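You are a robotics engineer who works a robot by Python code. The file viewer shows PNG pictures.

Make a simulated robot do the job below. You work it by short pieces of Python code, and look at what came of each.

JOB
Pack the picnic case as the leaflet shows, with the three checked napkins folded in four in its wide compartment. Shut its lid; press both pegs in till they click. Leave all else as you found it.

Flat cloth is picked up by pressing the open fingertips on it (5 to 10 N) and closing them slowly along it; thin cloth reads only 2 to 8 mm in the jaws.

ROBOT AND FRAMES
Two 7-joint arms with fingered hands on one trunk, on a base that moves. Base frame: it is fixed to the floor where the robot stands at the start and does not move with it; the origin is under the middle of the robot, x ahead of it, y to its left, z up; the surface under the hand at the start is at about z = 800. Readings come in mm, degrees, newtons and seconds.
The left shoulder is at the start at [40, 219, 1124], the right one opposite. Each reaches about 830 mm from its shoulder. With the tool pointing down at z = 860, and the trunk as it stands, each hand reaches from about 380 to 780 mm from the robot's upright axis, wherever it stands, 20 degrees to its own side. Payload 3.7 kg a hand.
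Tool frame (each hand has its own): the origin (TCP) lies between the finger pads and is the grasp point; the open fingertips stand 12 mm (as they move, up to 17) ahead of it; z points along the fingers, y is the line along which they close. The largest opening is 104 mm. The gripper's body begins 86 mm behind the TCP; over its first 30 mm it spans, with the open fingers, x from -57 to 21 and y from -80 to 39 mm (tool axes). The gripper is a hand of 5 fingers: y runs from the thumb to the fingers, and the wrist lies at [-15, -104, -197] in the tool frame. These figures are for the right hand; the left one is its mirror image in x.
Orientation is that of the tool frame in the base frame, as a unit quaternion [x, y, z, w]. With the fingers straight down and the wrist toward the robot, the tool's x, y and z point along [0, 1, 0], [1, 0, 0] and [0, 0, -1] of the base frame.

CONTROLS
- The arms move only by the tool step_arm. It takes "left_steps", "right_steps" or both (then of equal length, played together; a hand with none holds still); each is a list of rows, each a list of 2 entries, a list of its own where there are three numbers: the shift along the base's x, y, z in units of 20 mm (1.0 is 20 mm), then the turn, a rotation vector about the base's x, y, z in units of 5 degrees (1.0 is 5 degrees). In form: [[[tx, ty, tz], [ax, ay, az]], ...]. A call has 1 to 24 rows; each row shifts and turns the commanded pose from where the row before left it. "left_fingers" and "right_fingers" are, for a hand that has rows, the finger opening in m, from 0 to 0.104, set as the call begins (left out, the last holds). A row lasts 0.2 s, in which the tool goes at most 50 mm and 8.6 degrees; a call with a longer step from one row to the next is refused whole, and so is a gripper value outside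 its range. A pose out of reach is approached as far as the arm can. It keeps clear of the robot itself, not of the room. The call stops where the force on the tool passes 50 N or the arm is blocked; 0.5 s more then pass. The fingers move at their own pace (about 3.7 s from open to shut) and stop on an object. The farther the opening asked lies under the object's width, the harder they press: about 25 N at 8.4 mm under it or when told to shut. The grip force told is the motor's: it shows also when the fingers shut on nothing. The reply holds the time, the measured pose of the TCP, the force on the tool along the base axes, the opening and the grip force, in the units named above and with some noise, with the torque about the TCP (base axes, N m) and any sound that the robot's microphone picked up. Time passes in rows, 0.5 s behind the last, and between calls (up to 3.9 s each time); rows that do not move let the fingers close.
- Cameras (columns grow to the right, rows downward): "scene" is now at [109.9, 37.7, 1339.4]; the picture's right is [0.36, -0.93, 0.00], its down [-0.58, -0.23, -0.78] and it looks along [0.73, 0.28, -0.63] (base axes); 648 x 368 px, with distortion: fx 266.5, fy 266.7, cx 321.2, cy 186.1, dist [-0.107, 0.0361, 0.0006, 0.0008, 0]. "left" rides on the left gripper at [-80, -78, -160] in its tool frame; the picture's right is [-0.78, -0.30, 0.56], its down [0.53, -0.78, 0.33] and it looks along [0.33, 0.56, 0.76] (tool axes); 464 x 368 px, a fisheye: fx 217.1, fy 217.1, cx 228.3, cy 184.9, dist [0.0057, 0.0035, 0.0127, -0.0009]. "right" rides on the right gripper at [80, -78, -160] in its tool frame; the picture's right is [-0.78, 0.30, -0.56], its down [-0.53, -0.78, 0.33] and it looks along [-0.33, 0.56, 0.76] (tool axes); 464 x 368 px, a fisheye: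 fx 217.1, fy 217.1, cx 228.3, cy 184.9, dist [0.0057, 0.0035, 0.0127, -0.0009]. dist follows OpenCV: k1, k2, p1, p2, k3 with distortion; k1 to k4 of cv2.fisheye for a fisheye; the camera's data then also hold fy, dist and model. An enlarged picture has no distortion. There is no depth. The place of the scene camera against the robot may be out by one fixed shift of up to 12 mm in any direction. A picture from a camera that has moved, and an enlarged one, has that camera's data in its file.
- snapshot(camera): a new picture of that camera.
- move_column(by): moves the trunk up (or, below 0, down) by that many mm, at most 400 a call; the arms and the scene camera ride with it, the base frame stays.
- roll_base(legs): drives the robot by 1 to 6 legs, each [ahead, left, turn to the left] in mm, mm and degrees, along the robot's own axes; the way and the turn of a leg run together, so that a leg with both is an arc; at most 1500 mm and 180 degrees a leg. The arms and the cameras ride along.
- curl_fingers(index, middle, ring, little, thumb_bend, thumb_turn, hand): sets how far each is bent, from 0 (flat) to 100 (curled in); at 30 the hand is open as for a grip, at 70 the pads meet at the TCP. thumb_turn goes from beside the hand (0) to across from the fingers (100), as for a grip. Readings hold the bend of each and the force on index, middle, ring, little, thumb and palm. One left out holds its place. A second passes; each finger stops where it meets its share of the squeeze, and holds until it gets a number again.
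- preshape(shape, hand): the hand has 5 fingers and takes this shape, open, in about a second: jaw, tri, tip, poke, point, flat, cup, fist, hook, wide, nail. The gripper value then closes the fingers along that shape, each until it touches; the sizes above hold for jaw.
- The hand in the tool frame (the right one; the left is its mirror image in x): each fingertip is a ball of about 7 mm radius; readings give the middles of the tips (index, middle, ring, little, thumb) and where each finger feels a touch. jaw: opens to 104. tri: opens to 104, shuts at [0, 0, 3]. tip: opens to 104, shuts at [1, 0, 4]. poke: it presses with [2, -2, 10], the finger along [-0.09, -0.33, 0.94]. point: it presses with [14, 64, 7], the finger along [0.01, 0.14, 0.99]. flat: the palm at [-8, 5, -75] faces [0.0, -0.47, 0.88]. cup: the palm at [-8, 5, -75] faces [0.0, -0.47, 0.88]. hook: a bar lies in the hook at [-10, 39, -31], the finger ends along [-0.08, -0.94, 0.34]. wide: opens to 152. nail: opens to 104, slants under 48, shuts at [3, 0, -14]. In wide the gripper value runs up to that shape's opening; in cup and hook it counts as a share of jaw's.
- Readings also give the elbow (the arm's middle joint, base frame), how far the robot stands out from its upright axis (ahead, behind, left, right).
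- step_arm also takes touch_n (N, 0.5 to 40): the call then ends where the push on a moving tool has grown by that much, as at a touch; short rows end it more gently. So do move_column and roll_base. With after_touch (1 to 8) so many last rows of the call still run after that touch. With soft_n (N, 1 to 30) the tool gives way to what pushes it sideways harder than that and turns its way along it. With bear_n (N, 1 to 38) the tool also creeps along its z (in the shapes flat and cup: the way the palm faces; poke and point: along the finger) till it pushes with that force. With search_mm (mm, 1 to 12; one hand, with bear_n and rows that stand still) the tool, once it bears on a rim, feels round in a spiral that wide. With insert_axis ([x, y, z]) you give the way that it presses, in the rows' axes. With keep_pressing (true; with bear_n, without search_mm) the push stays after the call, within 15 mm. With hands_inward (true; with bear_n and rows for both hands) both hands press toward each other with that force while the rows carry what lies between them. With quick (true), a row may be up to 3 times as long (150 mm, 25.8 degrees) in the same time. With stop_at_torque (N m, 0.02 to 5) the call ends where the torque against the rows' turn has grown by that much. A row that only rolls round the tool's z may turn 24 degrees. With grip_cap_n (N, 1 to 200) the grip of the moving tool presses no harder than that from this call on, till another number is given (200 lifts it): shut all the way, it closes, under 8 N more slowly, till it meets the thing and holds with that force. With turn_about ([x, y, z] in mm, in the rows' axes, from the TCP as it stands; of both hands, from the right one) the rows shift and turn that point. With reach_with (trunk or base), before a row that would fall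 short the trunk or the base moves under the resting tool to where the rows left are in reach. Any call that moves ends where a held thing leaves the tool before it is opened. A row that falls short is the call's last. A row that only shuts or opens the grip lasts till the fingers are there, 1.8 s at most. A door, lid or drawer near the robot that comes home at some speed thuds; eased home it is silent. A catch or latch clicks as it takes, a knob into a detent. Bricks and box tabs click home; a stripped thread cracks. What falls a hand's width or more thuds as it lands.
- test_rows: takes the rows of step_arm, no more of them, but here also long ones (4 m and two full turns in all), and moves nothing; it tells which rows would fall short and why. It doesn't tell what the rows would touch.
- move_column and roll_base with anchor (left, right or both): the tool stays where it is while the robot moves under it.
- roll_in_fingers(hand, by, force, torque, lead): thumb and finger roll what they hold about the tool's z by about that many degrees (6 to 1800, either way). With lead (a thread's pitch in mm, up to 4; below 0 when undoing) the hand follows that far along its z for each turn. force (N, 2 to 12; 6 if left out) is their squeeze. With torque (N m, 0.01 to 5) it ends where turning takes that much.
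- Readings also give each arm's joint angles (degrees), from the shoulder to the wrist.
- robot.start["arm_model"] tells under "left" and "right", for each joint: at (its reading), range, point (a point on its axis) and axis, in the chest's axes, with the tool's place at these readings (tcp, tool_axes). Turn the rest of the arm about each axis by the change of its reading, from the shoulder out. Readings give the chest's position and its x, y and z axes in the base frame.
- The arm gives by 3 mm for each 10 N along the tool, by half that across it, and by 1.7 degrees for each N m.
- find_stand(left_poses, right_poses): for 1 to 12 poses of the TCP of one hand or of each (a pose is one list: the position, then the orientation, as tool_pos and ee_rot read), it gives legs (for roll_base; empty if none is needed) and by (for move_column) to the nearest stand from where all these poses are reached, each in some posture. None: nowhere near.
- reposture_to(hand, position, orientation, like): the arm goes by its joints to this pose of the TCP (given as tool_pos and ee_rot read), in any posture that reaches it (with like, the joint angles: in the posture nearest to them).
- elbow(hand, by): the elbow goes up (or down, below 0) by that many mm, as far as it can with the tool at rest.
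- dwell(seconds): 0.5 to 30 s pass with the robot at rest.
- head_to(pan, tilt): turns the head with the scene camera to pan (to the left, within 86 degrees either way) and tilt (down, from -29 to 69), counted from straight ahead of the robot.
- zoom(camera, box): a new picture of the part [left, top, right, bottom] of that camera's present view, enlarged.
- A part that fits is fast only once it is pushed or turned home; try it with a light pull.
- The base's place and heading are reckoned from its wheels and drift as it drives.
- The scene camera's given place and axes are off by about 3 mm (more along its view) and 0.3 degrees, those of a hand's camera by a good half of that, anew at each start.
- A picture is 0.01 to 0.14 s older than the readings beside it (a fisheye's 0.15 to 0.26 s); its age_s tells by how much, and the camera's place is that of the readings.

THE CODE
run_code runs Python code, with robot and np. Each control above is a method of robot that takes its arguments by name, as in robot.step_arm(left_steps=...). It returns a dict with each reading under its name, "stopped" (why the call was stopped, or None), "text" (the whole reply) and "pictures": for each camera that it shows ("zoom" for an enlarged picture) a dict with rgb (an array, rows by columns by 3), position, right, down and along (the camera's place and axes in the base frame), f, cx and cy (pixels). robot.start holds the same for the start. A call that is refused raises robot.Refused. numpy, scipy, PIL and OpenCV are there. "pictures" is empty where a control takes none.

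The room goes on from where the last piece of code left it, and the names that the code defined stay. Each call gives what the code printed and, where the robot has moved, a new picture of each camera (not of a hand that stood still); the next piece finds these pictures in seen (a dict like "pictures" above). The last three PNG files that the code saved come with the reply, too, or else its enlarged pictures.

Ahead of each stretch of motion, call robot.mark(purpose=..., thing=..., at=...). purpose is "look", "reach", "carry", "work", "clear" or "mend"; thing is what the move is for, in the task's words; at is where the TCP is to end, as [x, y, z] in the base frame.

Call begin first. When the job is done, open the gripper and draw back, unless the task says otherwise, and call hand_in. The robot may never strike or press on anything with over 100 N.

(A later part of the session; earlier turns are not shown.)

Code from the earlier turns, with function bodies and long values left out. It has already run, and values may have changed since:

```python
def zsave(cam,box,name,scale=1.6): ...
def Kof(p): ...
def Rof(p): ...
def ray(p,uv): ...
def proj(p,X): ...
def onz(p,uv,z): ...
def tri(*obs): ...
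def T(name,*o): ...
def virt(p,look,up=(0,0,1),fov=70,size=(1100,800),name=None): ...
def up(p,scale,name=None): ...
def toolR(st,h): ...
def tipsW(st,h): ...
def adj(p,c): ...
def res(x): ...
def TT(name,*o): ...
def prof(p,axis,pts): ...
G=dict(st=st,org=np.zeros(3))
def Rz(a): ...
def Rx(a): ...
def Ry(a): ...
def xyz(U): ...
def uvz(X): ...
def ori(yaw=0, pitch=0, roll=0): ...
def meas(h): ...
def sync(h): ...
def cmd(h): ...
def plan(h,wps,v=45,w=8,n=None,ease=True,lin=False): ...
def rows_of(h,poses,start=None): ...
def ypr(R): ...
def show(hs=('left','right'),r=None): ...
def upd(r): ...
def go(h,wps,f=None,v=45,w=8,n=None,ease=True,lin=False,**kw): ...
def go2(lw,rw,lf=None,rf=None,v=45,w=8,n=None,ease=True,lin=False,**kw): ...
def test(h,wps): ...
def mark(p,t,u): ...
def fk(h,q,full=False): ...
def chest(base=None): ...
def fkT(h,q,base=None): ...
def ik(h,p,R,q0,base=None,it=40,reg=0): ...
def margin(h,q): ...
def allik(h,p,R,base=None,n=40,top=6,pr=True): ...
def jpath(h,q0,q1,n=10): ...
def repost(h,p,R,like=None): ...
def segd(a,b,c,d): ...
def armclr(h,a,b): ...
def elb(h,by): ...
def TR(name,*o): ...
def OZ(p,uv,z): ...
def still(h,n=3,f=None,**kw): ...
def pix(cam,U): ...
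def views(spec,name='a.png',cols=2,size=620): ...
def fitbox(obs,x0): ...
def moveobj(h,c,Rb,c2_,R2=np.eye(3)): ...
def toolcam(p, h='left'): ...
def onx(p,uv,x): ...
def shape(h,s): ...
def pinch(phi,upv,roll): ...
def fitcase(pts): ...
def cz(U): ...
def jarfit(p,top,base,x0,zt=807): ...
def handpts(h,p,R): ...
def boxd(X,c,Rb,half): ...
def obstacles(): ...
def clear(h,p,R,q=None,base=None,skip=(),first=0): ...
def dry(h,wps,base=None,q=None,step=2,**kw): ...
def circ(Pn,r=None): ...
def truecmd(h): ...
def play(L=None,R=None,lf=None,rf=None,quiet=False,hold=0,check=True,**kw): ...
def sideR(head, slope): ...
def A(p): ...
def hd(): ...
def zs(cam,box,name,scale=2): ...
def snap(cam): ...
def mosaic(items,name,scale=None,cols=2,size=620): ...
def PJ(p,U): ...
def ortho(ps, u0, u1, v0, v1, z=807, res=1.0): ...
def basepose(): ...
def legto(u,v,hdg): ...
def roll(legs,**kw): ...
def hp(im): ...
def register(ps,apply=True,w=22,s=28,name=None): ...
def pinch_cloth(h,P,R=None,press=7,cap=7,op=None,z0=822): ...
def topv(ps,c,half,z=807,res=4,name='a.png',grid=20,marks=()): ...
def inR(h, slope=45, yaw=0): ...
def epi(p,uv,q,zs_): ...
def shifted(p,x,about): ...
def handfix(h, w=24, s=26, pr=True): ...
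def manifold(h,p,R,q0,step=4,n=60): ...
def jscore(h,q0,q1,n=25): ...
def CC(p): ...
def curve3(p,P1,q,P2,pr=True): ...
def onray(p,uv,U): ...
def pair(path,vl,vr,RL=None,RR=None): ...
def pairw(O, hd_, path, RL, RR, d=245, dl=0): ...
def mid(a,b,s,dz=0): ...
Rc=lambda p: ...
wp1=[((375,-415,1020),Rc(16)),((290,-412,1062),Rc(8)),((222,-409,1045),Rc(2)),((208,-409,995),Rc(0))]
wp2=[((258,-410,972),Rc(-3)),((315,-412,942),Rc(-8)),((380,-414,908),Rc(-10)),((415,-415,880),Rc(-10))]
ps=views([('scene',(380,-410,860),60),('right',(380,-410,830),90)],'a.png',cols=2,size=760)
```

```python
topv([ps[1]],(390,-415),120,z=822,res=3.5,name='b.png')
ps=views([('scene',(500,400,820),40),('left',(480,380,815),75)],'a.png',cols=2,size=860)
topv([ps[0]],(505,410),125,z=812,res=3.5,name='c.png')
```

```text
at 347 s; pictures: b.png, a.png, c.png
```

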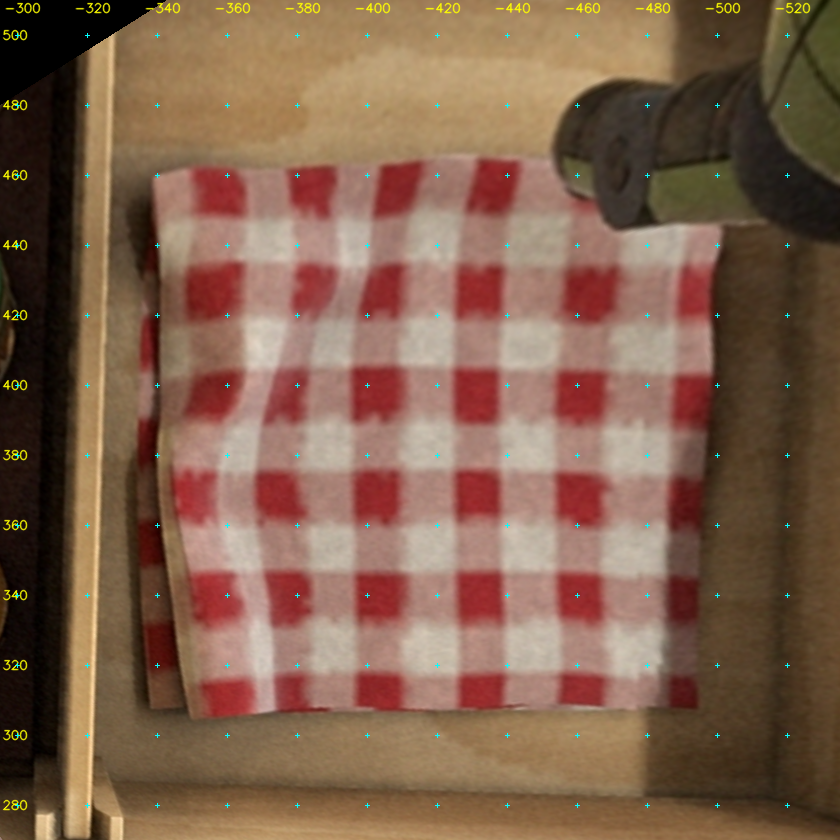

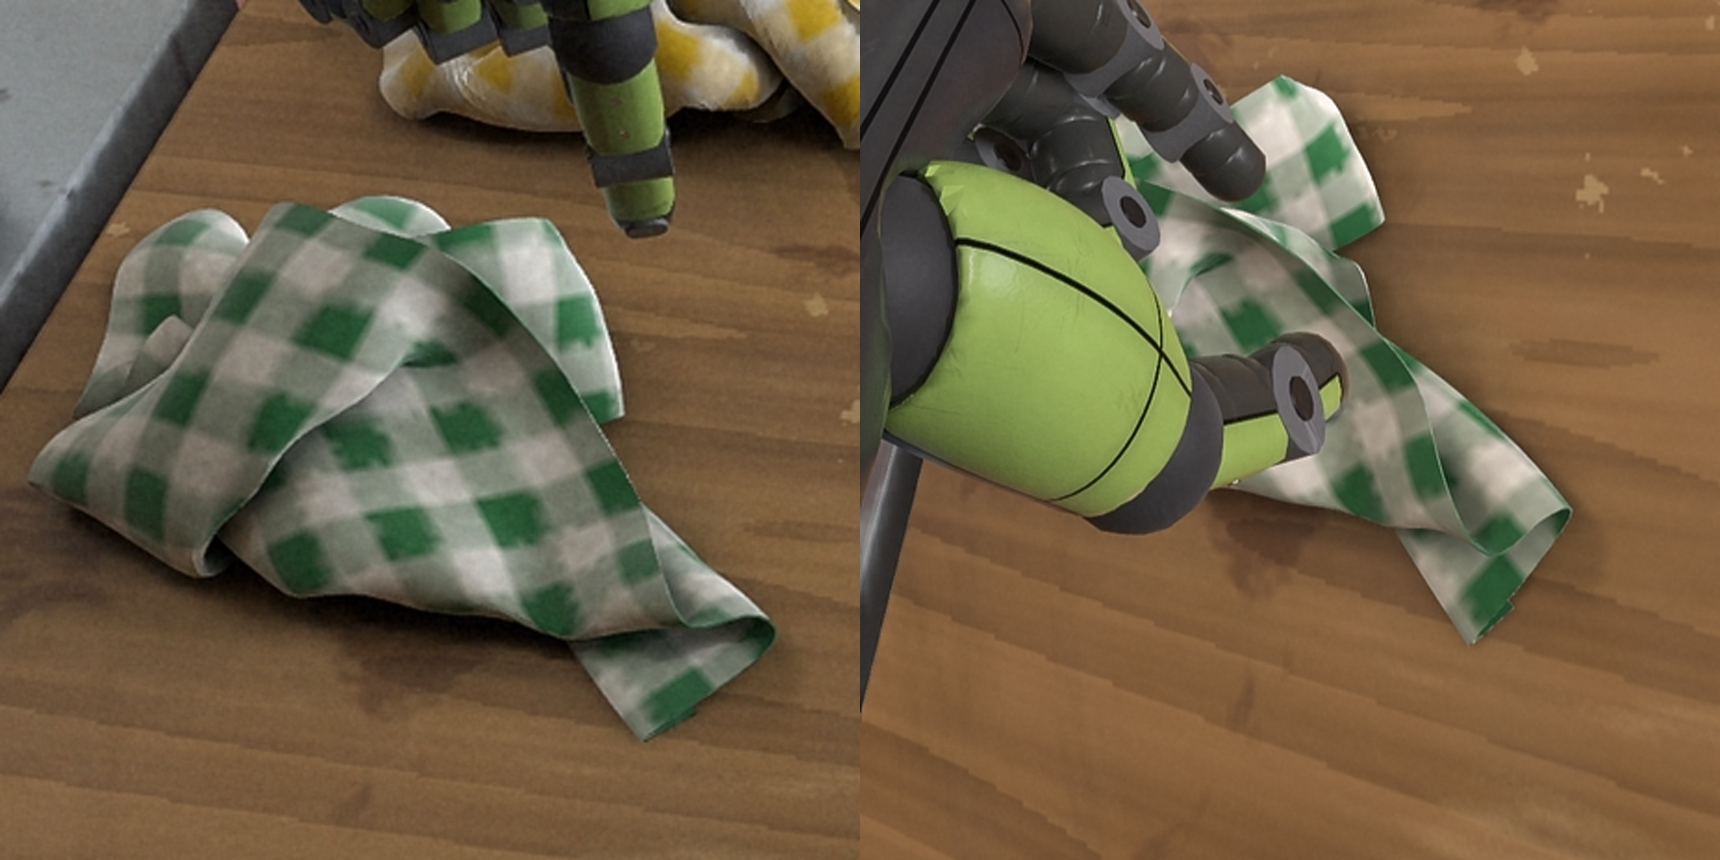

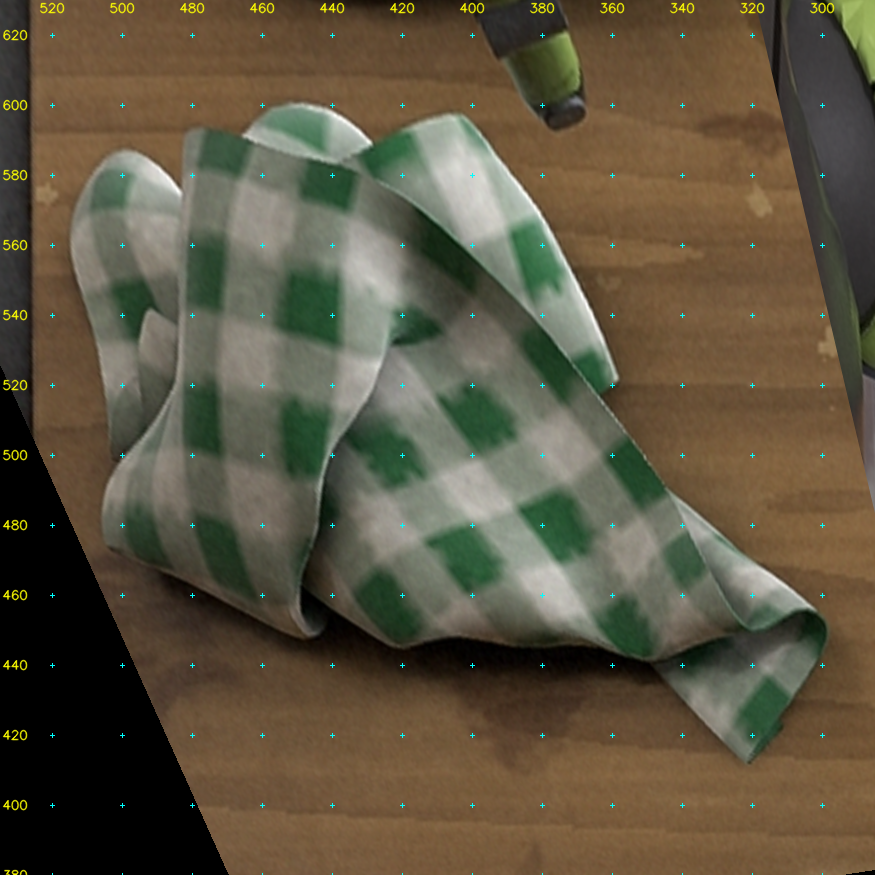

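```python
lw=[((520,420,940),ori(18,2,-2)),((540,478,935),ori(10,3,0))]
rw=[((410,-200,1000),inR('right',65,0)),((400,10,1000),inR('right',35,0))]
test('left',lw);test('right',rw); dry('right',rw,step=5)
mark('reach','green napkin: its free top corner',(540,478,935))
go2(lw,rw,lf=36,rf=24,v=40,w=8)
ps=views([('scene',(540,460,840),25),('left',(555,460,845),45),('right',(550,460,845),22)],'a.png',cols=3,size=620)
```

```text
left every row is in reach
left fingertips at the last pose, as now bent (base frame): [[345.0, 658.0, 931.0], [317.0, 651.0, 981.0], [305.0, 663.0, 989.0], [298.0, 672.0, 996.0], [307.0, 635.0, 930.0]]
right every row is in reach
right fingertips at the last pose, as now bent (base frame): [[381.0, 170.0, 998.0], [377.0, 119.0, 1021.0], [380.0, 102.0, 1012.0], [383.0, 91.0, 1006.0], [346.0, 156.0, 998.0]]
[ 428. -371.  979.] e 0 m 56 {}
[ 408. -165. 1000.] e 0 m 39 {}
[ 400.   10. 1000.] e 0 m 29 {}
L [539.7 477.7 933.5] ypr [10.3  2.6 -0.2] d [-0.3 -0.3 -1.5] F [-0.3  0.3 -0.2] Tq [-0.03, -0.05, -0.02] op 32.0 grip 0.0 [0.0, 0.1, 0.0, 0.1, 0.0, 0.0] elb [ 146.  564. 1157.] q [100, 50, -107, 74, 73, -52, 43]
R [ 400.5   10.4 1000.2] ypr [-0.4 -0.3 54.9] d [0.5 0.4 0.2] F [-0.7 -1.1  1. ] Tq [-0.07, 0.01, 0.04] op 24.1 grip 0.1 [0.0, 0.0, 0.0, 0.0, 0.0, 0.0] elb [  99. -379. 1107.] q [84, 63, -86, 115, 77, -27, 78]
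at 350 s; pictures: scene, right, left, a.png
```

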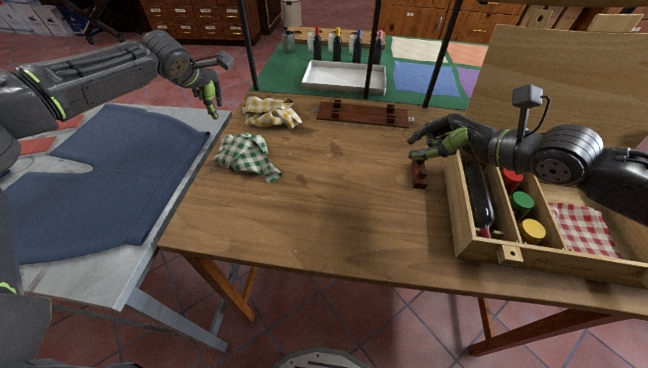

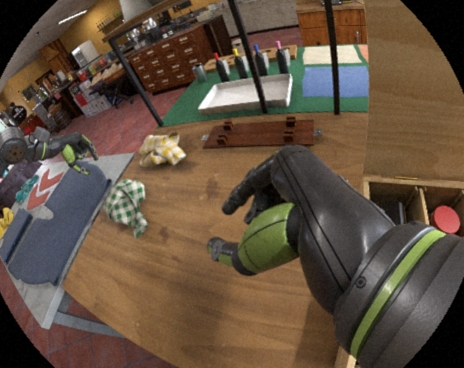

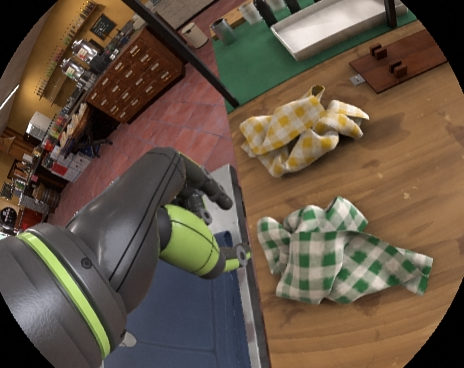

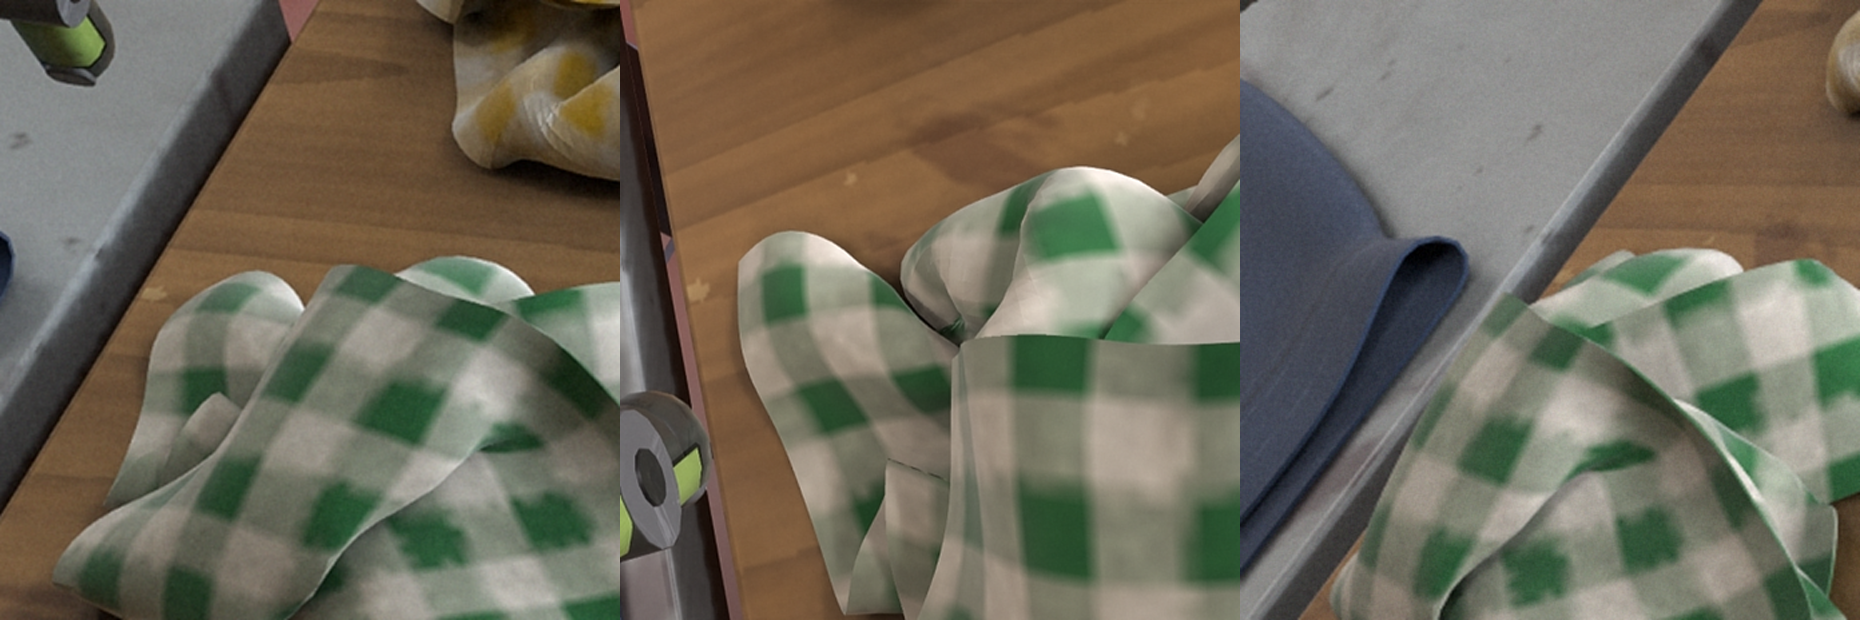

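```python
ps=views([('left',(505,410,820),95),('right',(505,410,820),38),('scene',(505,410,820),40),('left',(720,400,820),80)],'a.png',cols=2,size=880)
```

```text
at 350 s; pictures: a.png
```

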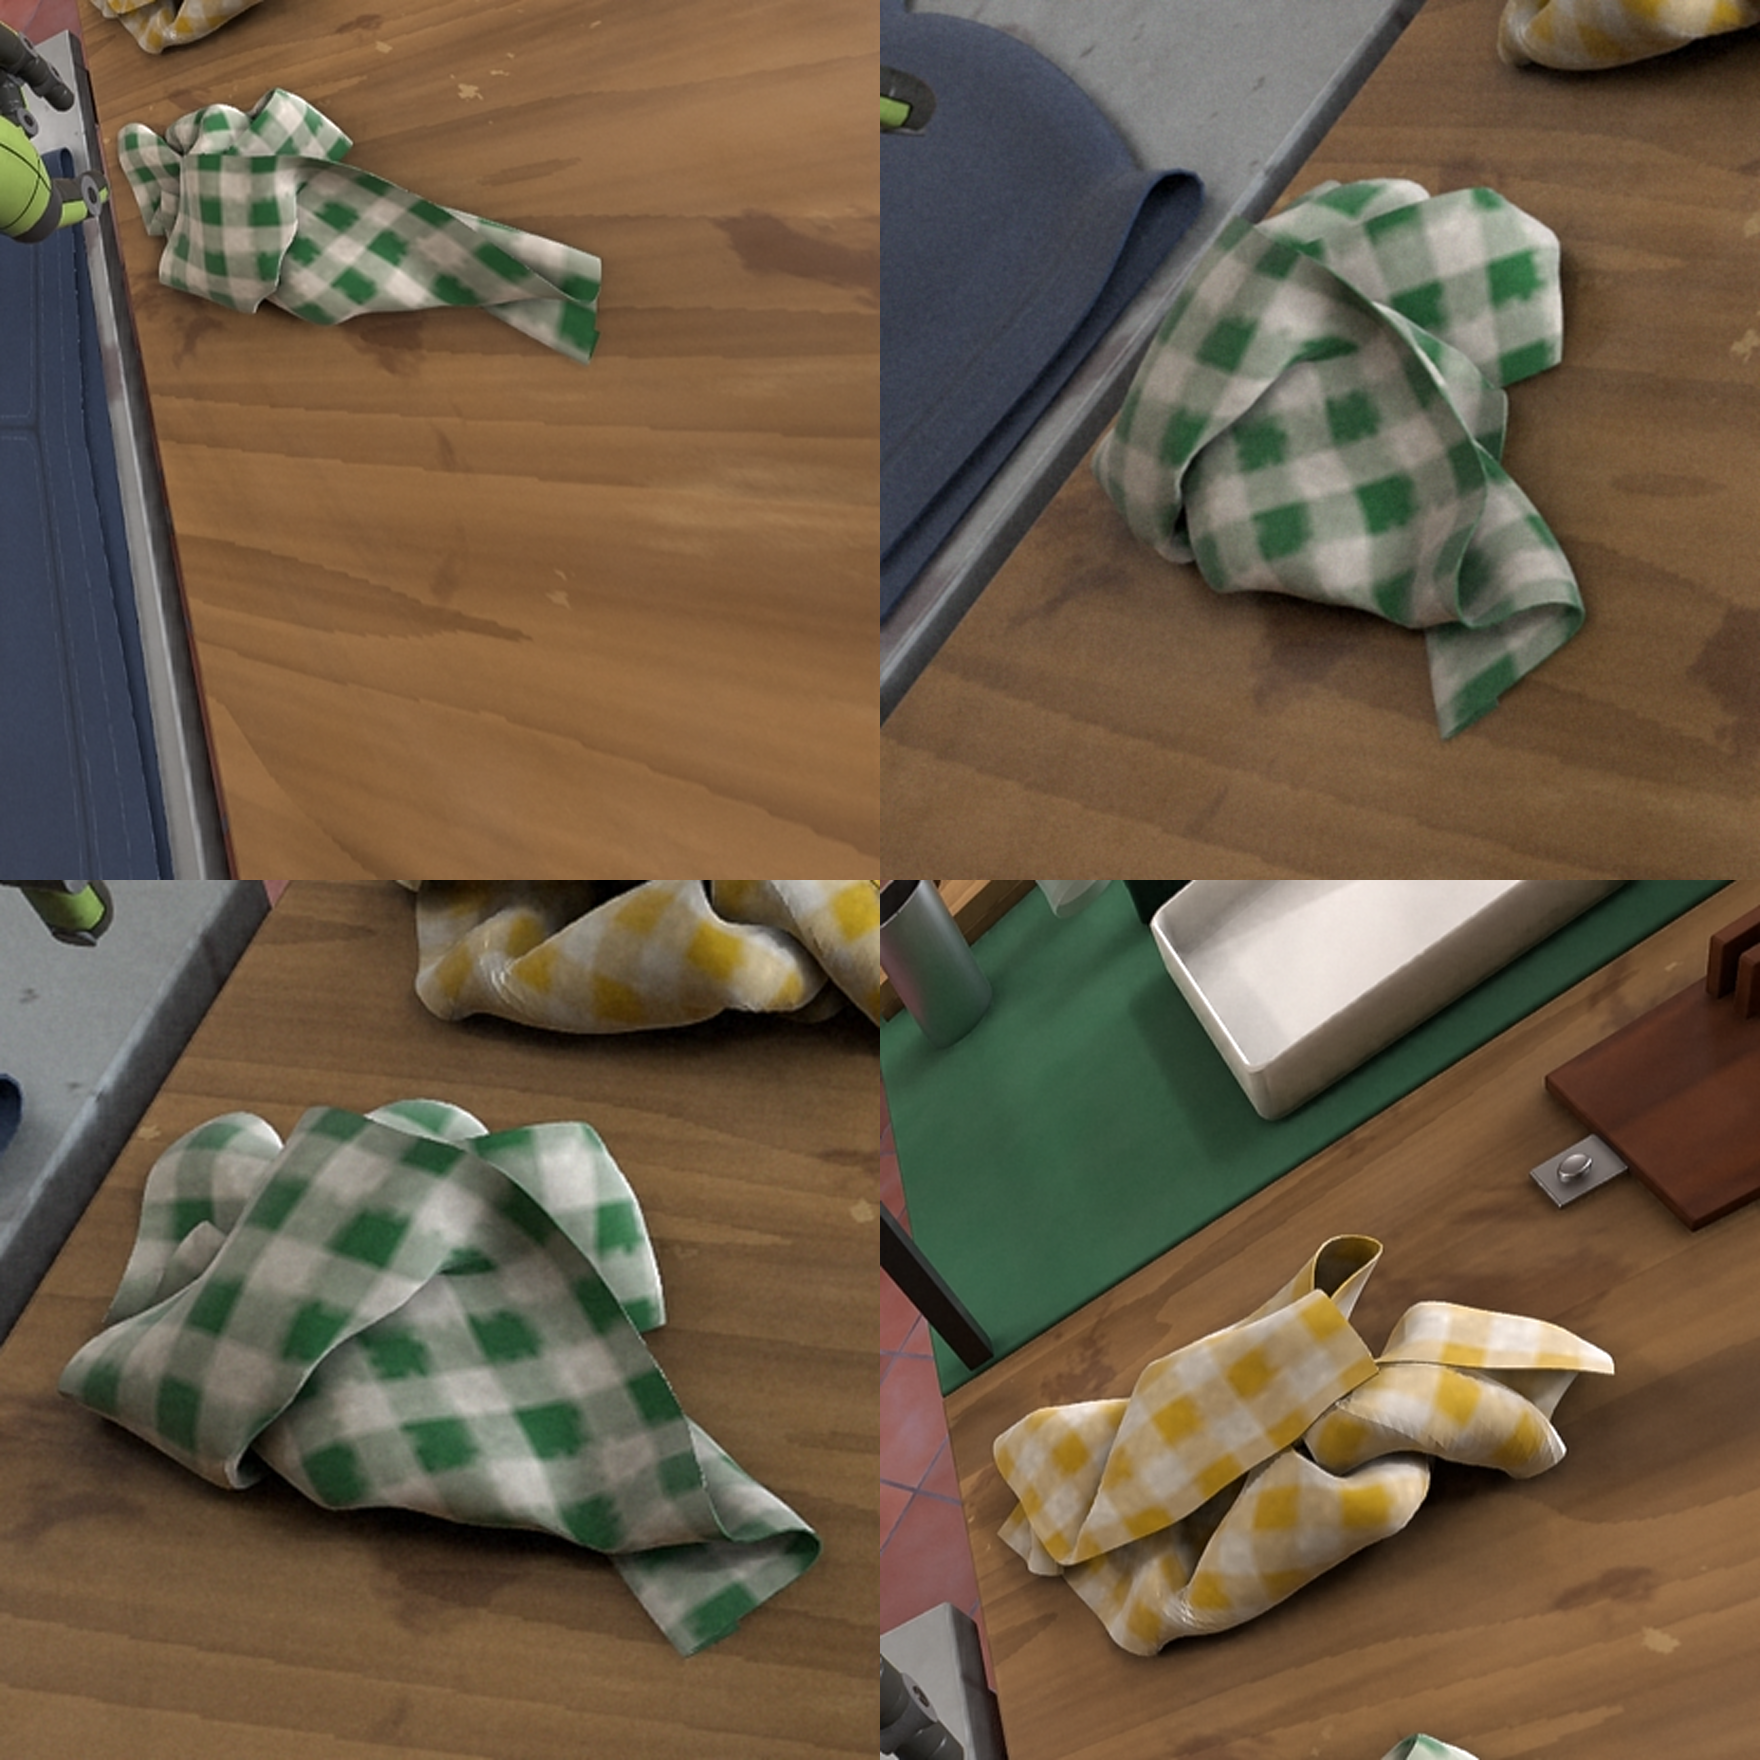

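```python
TR('A',(ps[0],(184,156)),(ps[1],(1234,217)),(ps[2],(312,1107)))
TR('g2',(ps[0],(262,164)),(ps[1],(1278,260)),(ps[2],(435,1155)))
TR('g(2,2)',(ps[0],(263,214)),(ps[1],(1226,344)),(ps[2],(371,1238)))
TR('g(1,2)',(ps[0],(211,214)),(ps[2],(278,1203)))
TR('B',(ps[0],(587,363)),(ps[1],(1445,741)),(ps[2],(688,1657)))
TR('loop',(ps[0],(601,260)),(ps[1],(1585,615)),(ps[2],(820,1548)))
TR('behind',(ps[0],(225,106)),(ps[2],(420,1100)))
```

```text
A [534.8 445.4 866.1] [0.9 4.  3.2]
g2 [517.9 406.6 869.9] [0.7 4.2 3.6]
g(2,2) [495.4 416.5 861.4] [0.7 3.9 3.7]
g(1,2) [500.6 442.2 859.8] [0.6 0.6]
B [420.8 324.9 805.6] [0.5 2.8 2.8]
loop [456.8 300.7 809.1] [1.  3.3 2.6]
behind [555.5 420.6 853.6] [6.5 6.5]
at 350 s; pictures: none, as the robot has not moved
```

```python
Rg=ori(-12,3,0)
mark('reach','green napkin: pinch its raised edge',(524,428,846))
go('left',[((528,438,890),Rg),((524,428,846),Rg)],v=16,w=7)
still('left',8,f=0,grip_cap_n=13)
print(G['st']['left_fingertips'])
mark('work','green napkin: lift it to let the corners hang',(500,400,920))
go('left',[((515,418,890),Rg),((500,400,925),Rg)],v=16)
ps=views([('left',(500,400,860),95),('right',(505,400,860),45),('scene',(505,400,860),45)],'a.png',cols=3,size=620)
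```

```text
L [523.9 427.5 844.5] ypr [-11.5   2.6  -0.1] d [-0.1 -0.5 -1.5] F [-0.2  0.4 -0.1] Tq [-0.05, -0.04, -0.01] op 32.0 grip 0.1 [0.0, 0.0, 0.0, 0.1, 0.0, 0.1] elb [ 149.  564. 1118.] q [91, 50, -107, 76, 80, -36, 22]
L [524.  427.5 844.9] ypr [-11.5   2.7  -0.1] d [-0.  -0.5 -1.1] F [-0.   0.5 -0.1] Tq [-0.06, 0.0, -0.03] op 0.0 grip 13.6 [0.0, 0.1, 0.1, 0.1, 0.0, 0.1] elb [ 149.  564. 1118.] q [91, 50, -107, 76, 80, -36, 22]
[[-1.8, 5.8, 4.4], [8.5, -2.9, -58.2], [24.5, -5.2, -65.1], [37.4, -4.7, -70.7], [0.1, -8.6, 3.9]]
L [499.8 400.2 923.9] ypr [-11.5   2.7   0. ] d [-0.2  0.2 -1.1] F [-0.2  0.2 -0.6] Tq [-0.02, -0.06, 0.0] op 0.0 grip 13.3 [0.1, 0.0, 0.1, 0.0, 0.0, 0.1] elb [ 134.  576. 1153.] q [100, 53, -106, 87, 78, -46, 29]
at 357 s; pictures: scene, left, a.png
```

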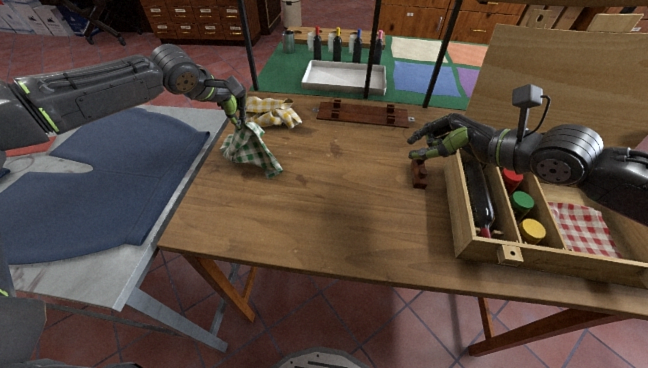

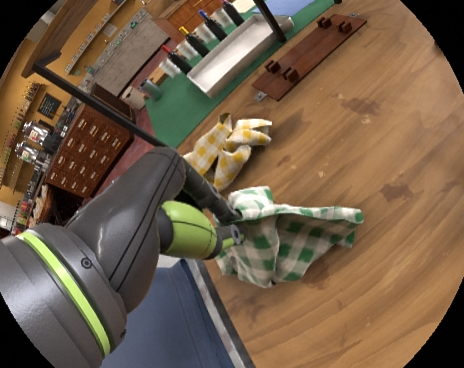

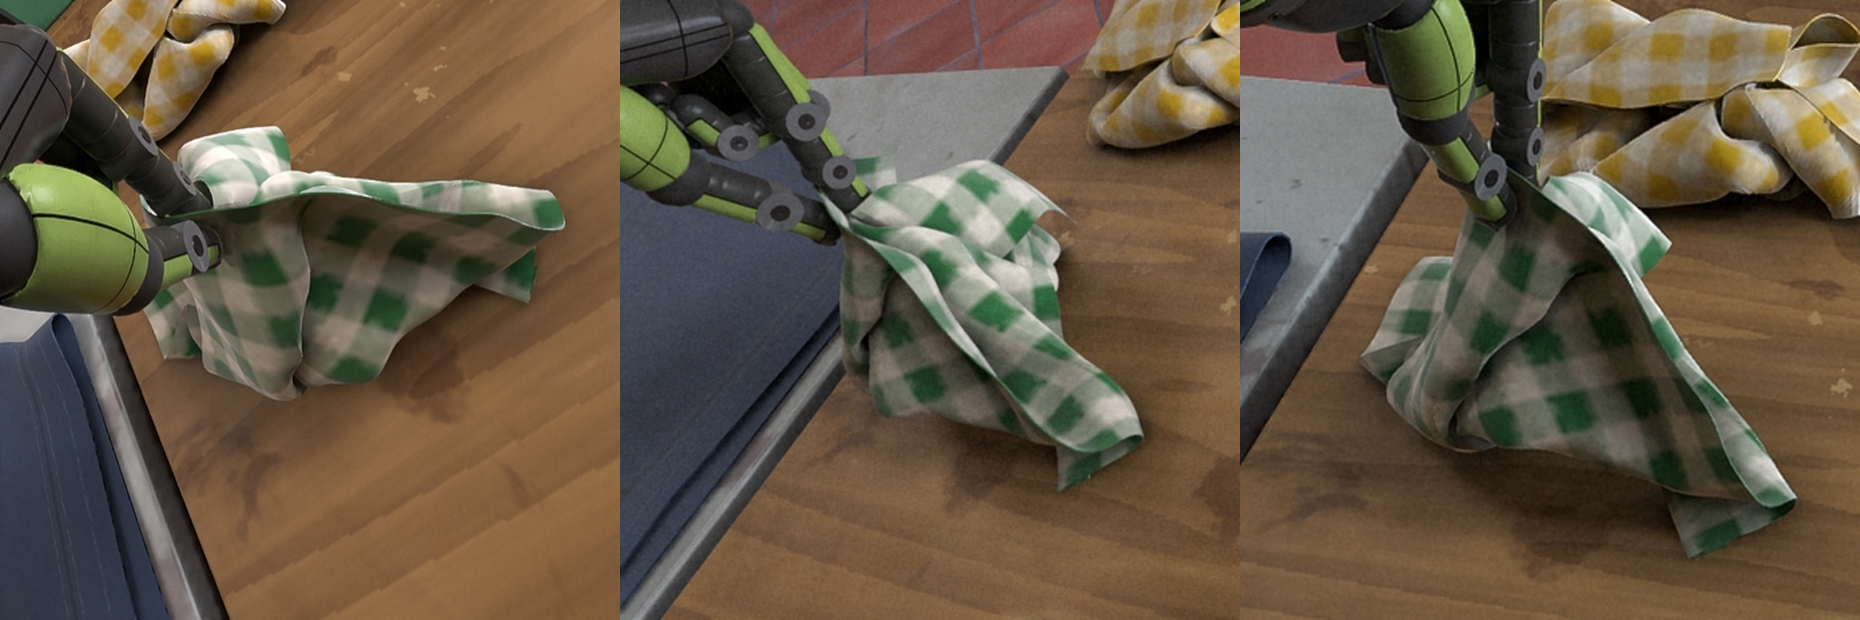

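```python
lw=[((470,340,1050),inR('left',72,-6)),((430,240,1200),inR('left',48,0))]
test('left',lw); dry('left',lw,step=3)
mark('work','green napkin: lift it to let the corners hang',(430,240,1200))
go('left',lw,v=36,w=7,hold=3)
ps=views([('scene',(430,240,1030),85),('right',(430,240,1020),125),('left',(430,240,1000),90)],'a.png',cols=3,size=620)
```

```text
left every row is in reach
left fingertips at the last pose, as now bent (base frame): [[316.0, 383.0, 1198.0], [291.0, 426.0, 1236.0], [283.0, 441.0, 1231.0], [278.0, 453.0, 1227.0], [303.0, 379.0, 1196.0]]
[496. 392. 943.] e 0 m 43 {}
[ 469.  338. 1053.] e 0 m 50 {}
[ 440.  268. 1163.] e 0 m 52 {}
[ 430.  240. 1200.] e 0 m 51 {}
L [ 429.9  239.5 1199.3] ypr [  0.6  -0.7 -42.1] d [-0.1 -0.5 -0.7] F [ 0.6  0.3 -1. ] Tq [-0.11, -0.01, -0.07] op 0.0 grip 13.4 [0.0, 0.0, 0.0, 0.0, 0.0, 0.0] elb [ 122.  564. 1226.] q [118, 50, -89, 93, 106, -58, 62]
at 361 s; pictures: scene, left, a.png
```

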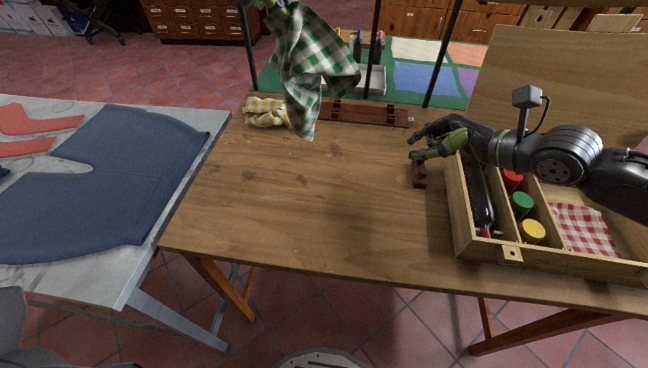

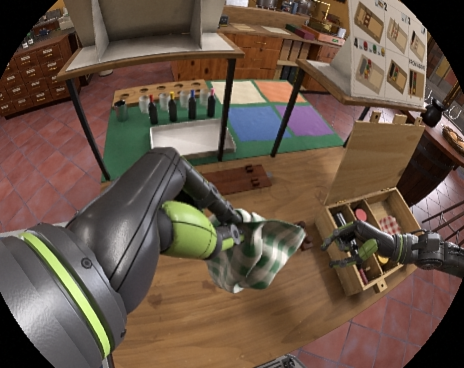

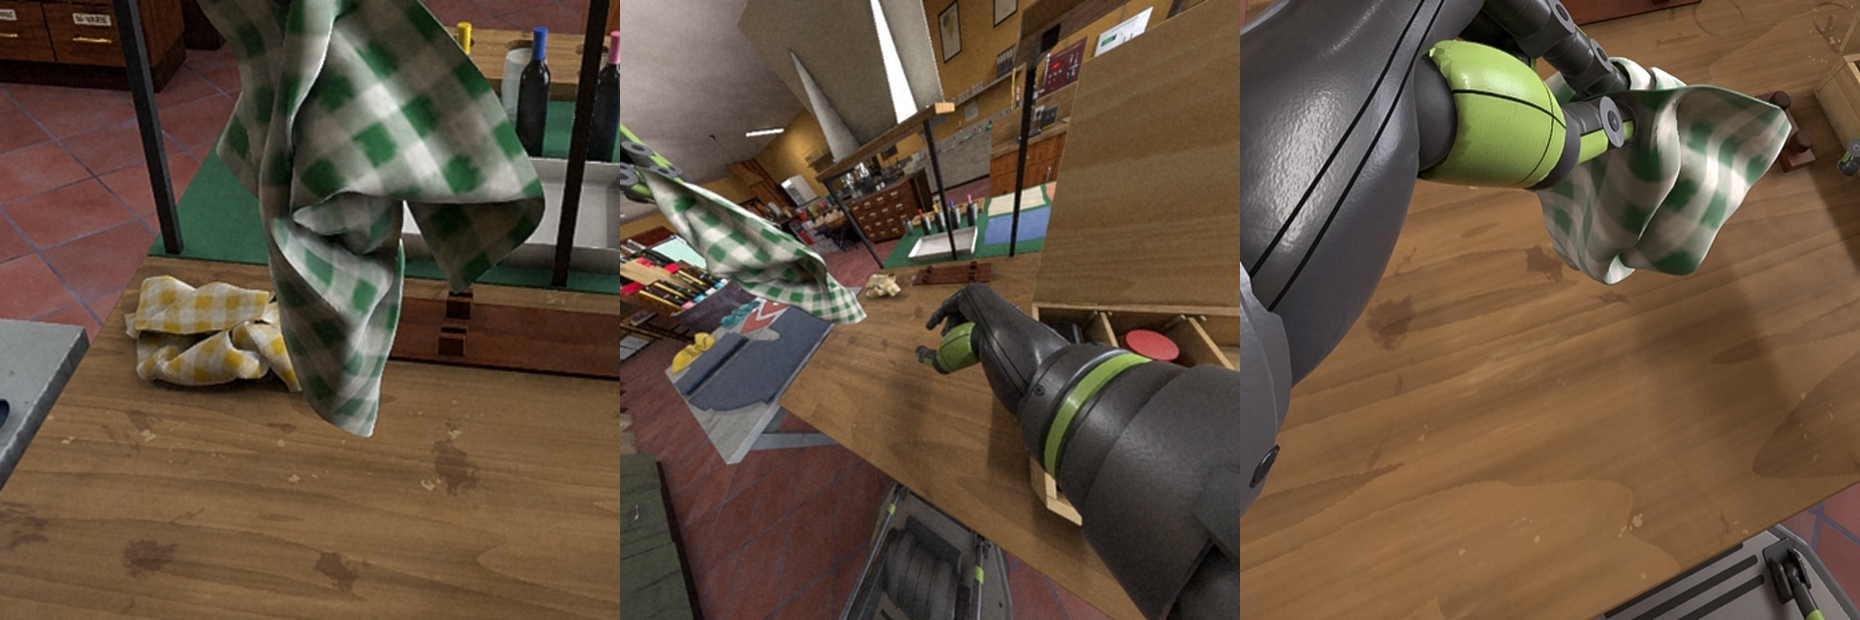

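```python
ps=views([('scene',(430,200,1080),70),('right',(430,220,1060),75),('scene',(430,150,1060),30),('right',(430,150,1060),40)],'a.png',cols=2,size=860)
```

```text
at 362 s; pictures: a.png
```

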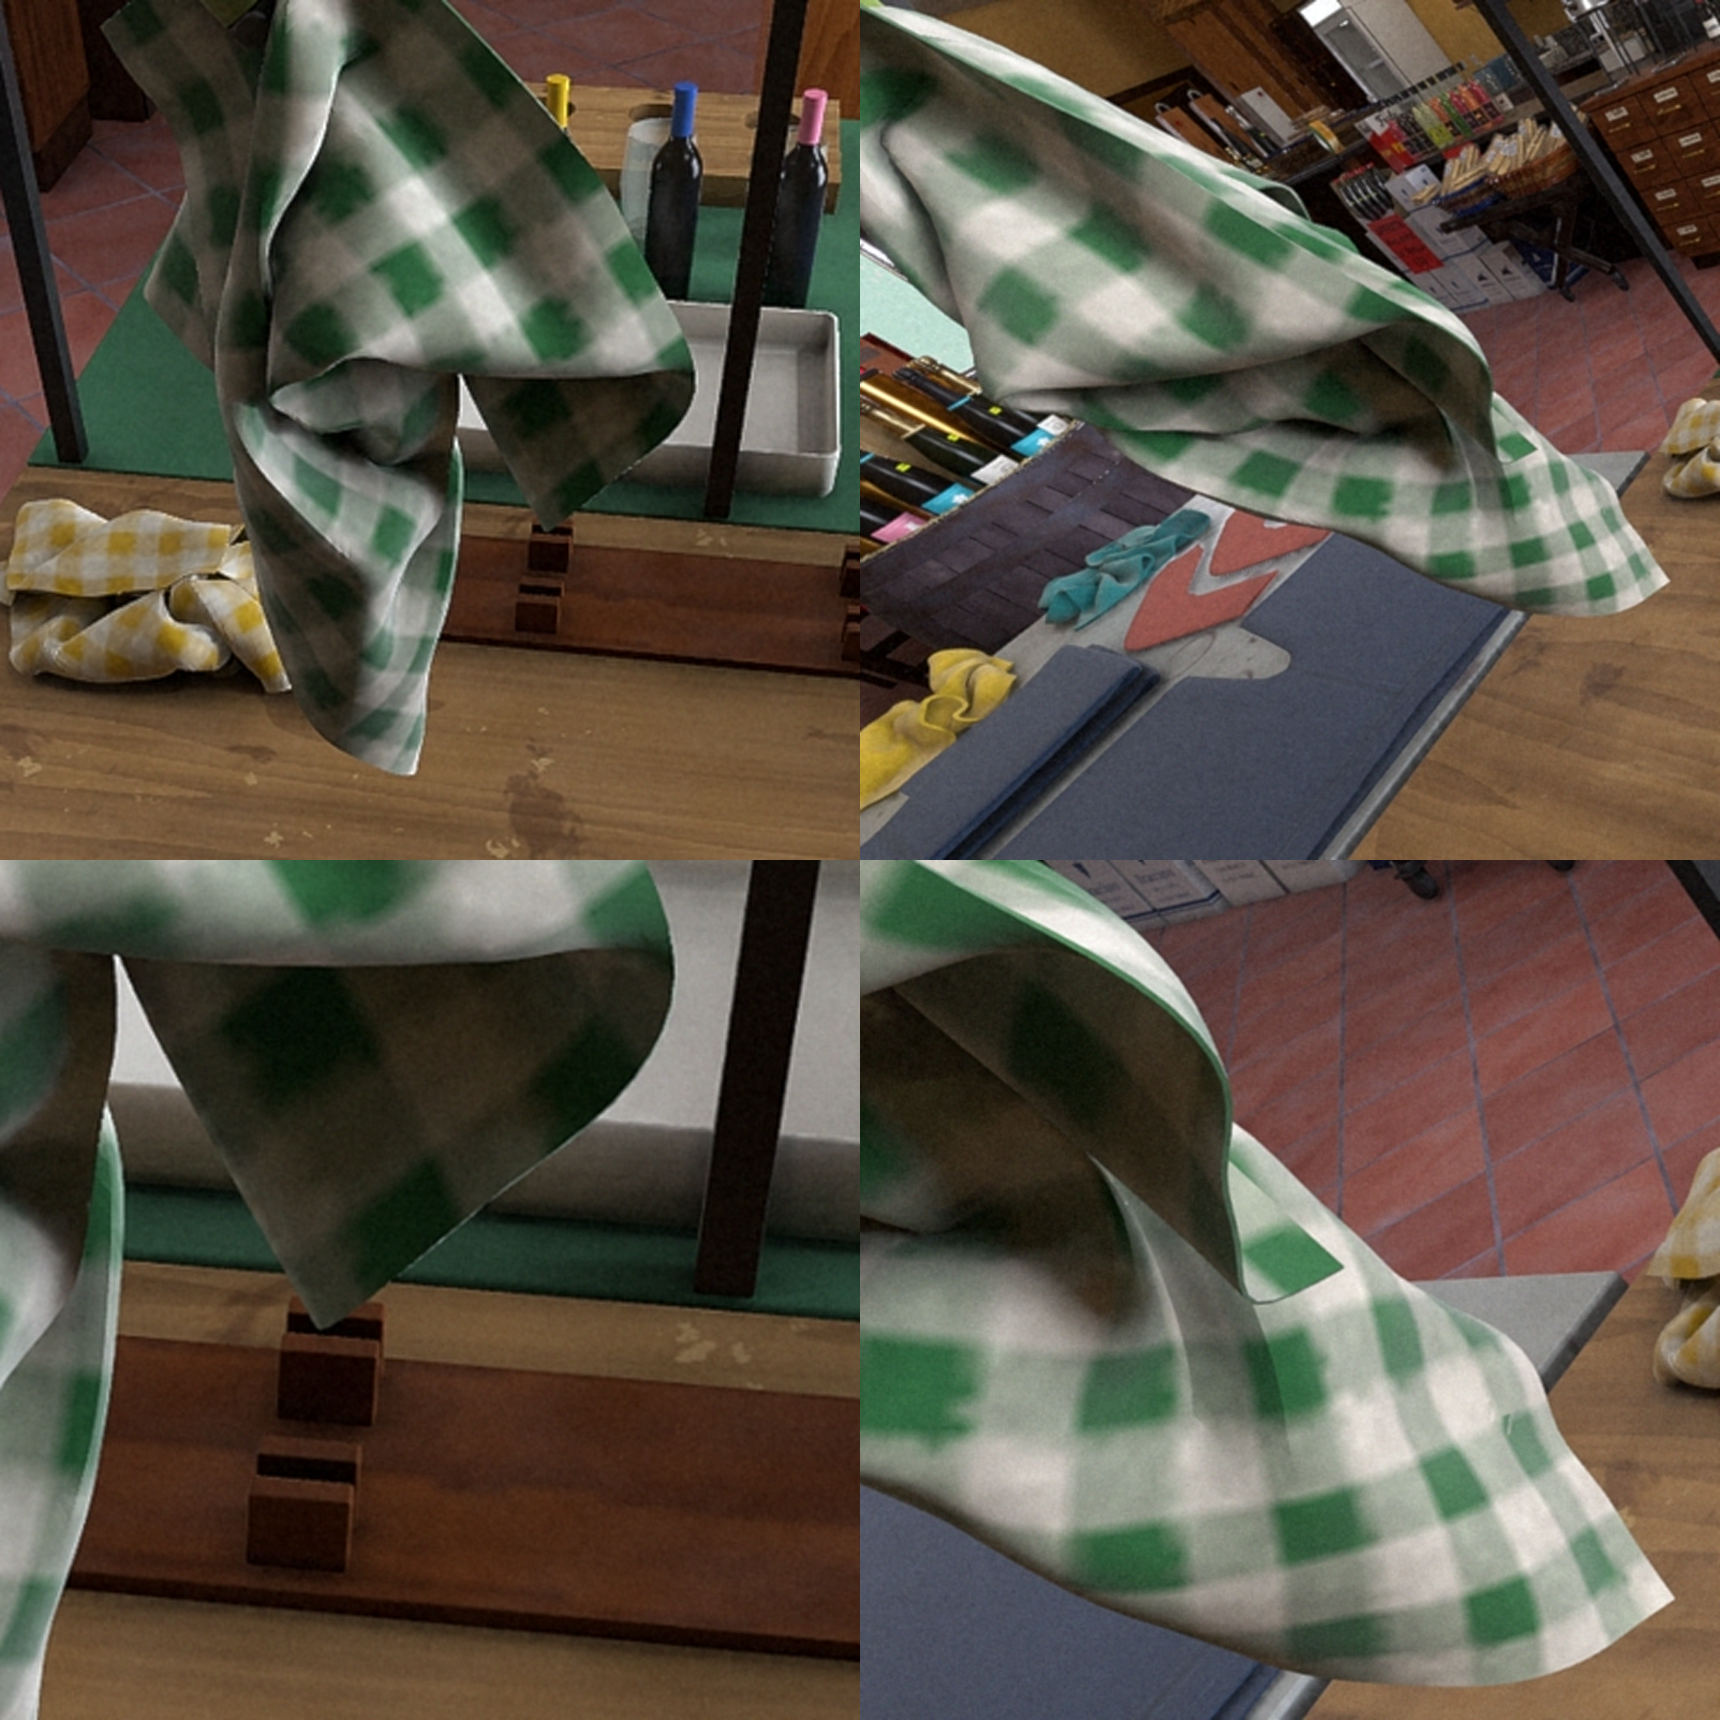

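```python
TR('Bfold',(ps[2],(322,1329)),(ps[3],(1247,1297)))
TR('Bloop',(ps[2],(668,950)),(ps[3],(1045,948)))
C=TR('C',(ps[0],(414,775)),(ps[3],(1673,1597)))
ps=views([('scene',C+[0,0,25],26),('right',C+[0,0,25],34),('left',C+[0,0,25],40)],'a.png',cols=3,size=620)
```

```text
Bfold [ 424.3  163.2 1063.5] [4.8 4.8]
Bloop [ 421.8  124.2 1117.2] [3.9 3.9]
C [459.4 214.6 933.5] [7.1 7.1]
at 362 s; pictures: a.png
```

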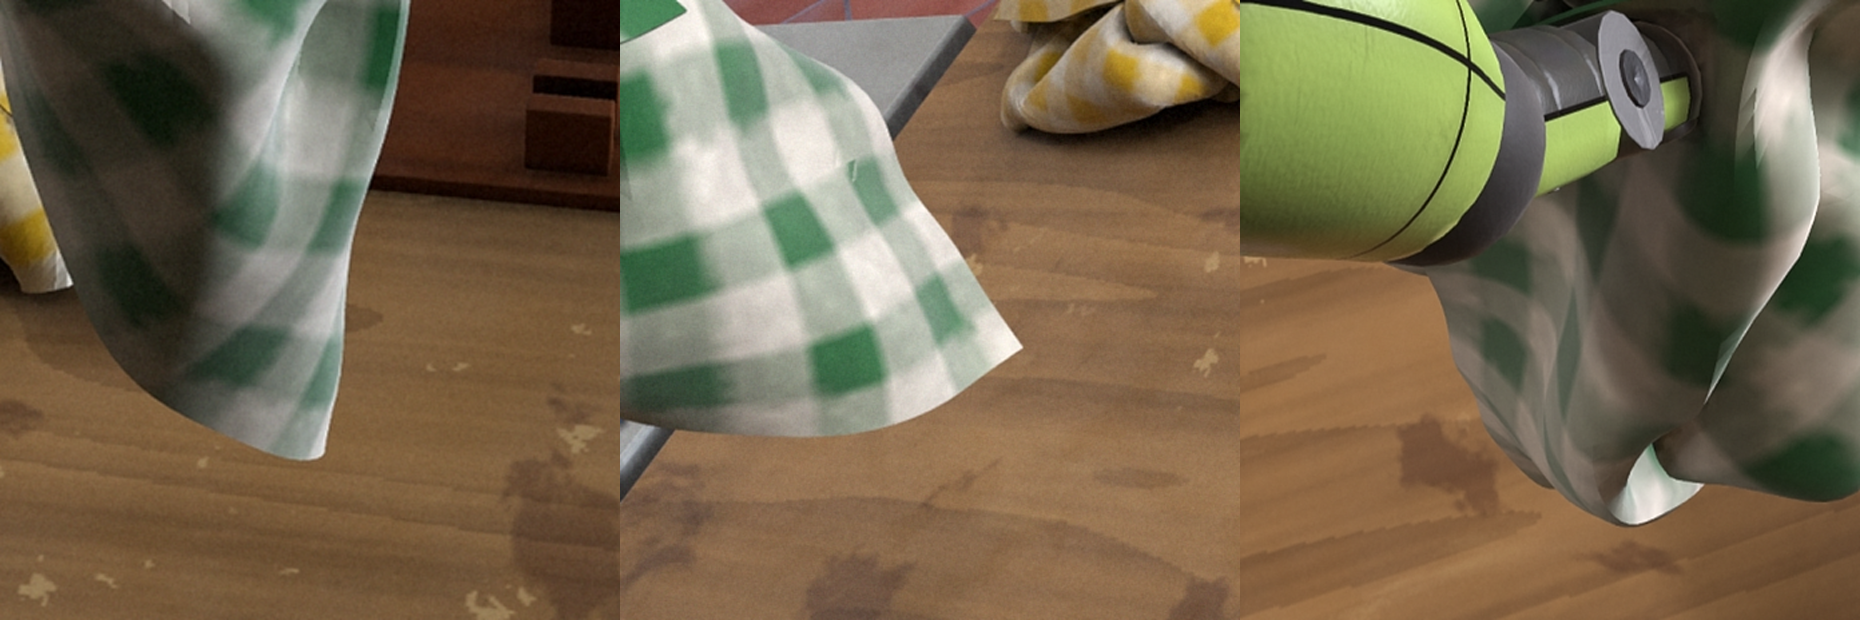

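```python
fx=handfix('right'); print(fx)
```

```text
right marks 13 shift [-4.6  3.3 -7.3] turn [-0.1  0.7 -0.3] res [ 0.4  0.7  0.5  0.2  0.2  0.3  0.2  0.6  0.4  0.6  7.7 30.2 12.6]
(array([-5.5,  1.5, -7.3, -0.3,  0.7, -0.3]), array([365.5, 160.3, 999.7]))
at 362 s; pictures: none, as the robot has not moved
```

```python
pr_=shifted(ps[1],*fx)
C=TR('C',(ps[0],(327,440)),(pr_,(1023,348)))
TR('C2',(ps[0],(323,458)),(pr_,(1023,348)))
print('edge far/up'); E1=curve3(pr_,[(1000,315),(960,255),(920,195),(890,145),(870,100)],ps[0],[(323,458),(330,420),(343,350),(348,270),(365,190),(385,120),(403,50),(408,0)])
print('edge near'); E2=curve3(pr_,[(990,373),(950,400),(900,423),(840,436),(770,435),(700,428),(630,415)],ps[0],[(327,440),(323,458),(300,459),(250,443),(200,421),(150,392),(110,350),(80,290),(50,230),(20,150),(0,80)])
TR('sq1',(ps[0],(240,362)),(pr_,(847,360)))
TR('sq2',(ps[0],(240,215)),(pr_,(800,230)))
```

```text
C [454.9 211.3 934.7] [1.3 1.3]
C2 [454.6 212.4 932.4] [2.9 2.9]
edge far/up
   (1000, 315) [456.3 208.9 947.4] 0.1 
   (960, 255) [459.3 207.5 964.5] 0.1 
   (920, 195) [461.6 205.1 981.2] 0.1 
   (890, 145) [463.2 202.2 994.2] 0.0 
   (870, 100) [ 465.8  199.8 1004.3] 0.1 
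edge near
   (990, 373) [450.  219.9 933.2] 0.0 
   (950, 400) [436.  211.4 944.4] 0.0 
   (900, 423) [423.8 206.  955.4] 0.2 
   (840, 436) [416. 210. 962.] 0.0 
   (770, 435) [410.8 217.7 969.4] 0.1 
   (700, 428) [406.9 225.8 976.9] 0.0 
   (630, 415) [403.8 232.9 985.5] 0.1 
sq1 [434.1 222.2 964.3] [2.1 2.1]
sq2 [448.6 224.3 986.7] [1. 1.]
at 362 s; pictures: none, as the robot has not moved
```

```python
pL,RL_=cmd('left')
Cp=np.array([446,209,954.]); rel=Cp-pL
qL=np.array(G['st']['left_joint angles']); qR=np.array(G['st']['right_joint angles'])
def follow(h,wps,q):
    mm=99
    for p,R in plan(h,wps):
        q,e=ik(h,p,R,q); mm=min(mm,margin(h,q))
    return q,round(e),round(mm)
for psi in (-50,-65,-80):
  for P0 in ((380,230,1180),(340,210,1180)):
    RLn=Rz(psi)@RL_; c=np.array(P0)+Rz(psi)@rel
    q,e,m=follow('left',[(P0,RLn)],qL)
    Rr=inR('right',20,90+psi)
    q2,e2,m2=follow('right',[(c+[4,-3,7],Rr)],qR)
    print(psi,P0,'L',q.round(),e,m,'c',c.round(),'R',q2.round(),e2,m2,clear('right',c,Rr,q2))
```

```text
-50 (380, 230, 1180) L [104.  39. -76.  67. 137. -85.   3.] 0 27 c [367. 198. 934.] R [ 63.  25. -70.  77. 131. -46.   6.] 0 31 {}
-50 (340, 210, 1180) L [104.  43. -76.  80. 137. -79.  10.] 0 27 c [327. 178. 934.] R [ 61.  33. -72.  90. 130. -41.   9.] 0 30 {}
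-65 (380, 230, 1180) L [ 104.   29.  -75.   50.  140. -100.  -11.] 0 15 c [359. 202. 934.] R [ 64.  33. -78.  95. 112. -22.  31.] 0 30 {}
-65 (340, 210, 1180) L [103.  35. -74.  67. 142. -92.  -3.] 0 22 c [319. 182. 934.] R [ 65.  40. -82. 106. 107. -17.  38.] 0 29 {}
-80 (380, 230, 1180) L [ 111.   15. -101.   27.  161. -115.  -32.] 0 0 c [352. 209. 934.] R [ 60.  35. -77. 109.  37. -21. 107.] 0 28 {}
-80 (340, 210, 1180) L [ 103.   25.  -73.   53.  143. -107.  -15.] 0 8 c [312. 189. 934.] R [ 55.  40. -75. 118.  30. -24. 111.] 0 24 {}
at 362 s; pictures: none, as the robot has not moved
```

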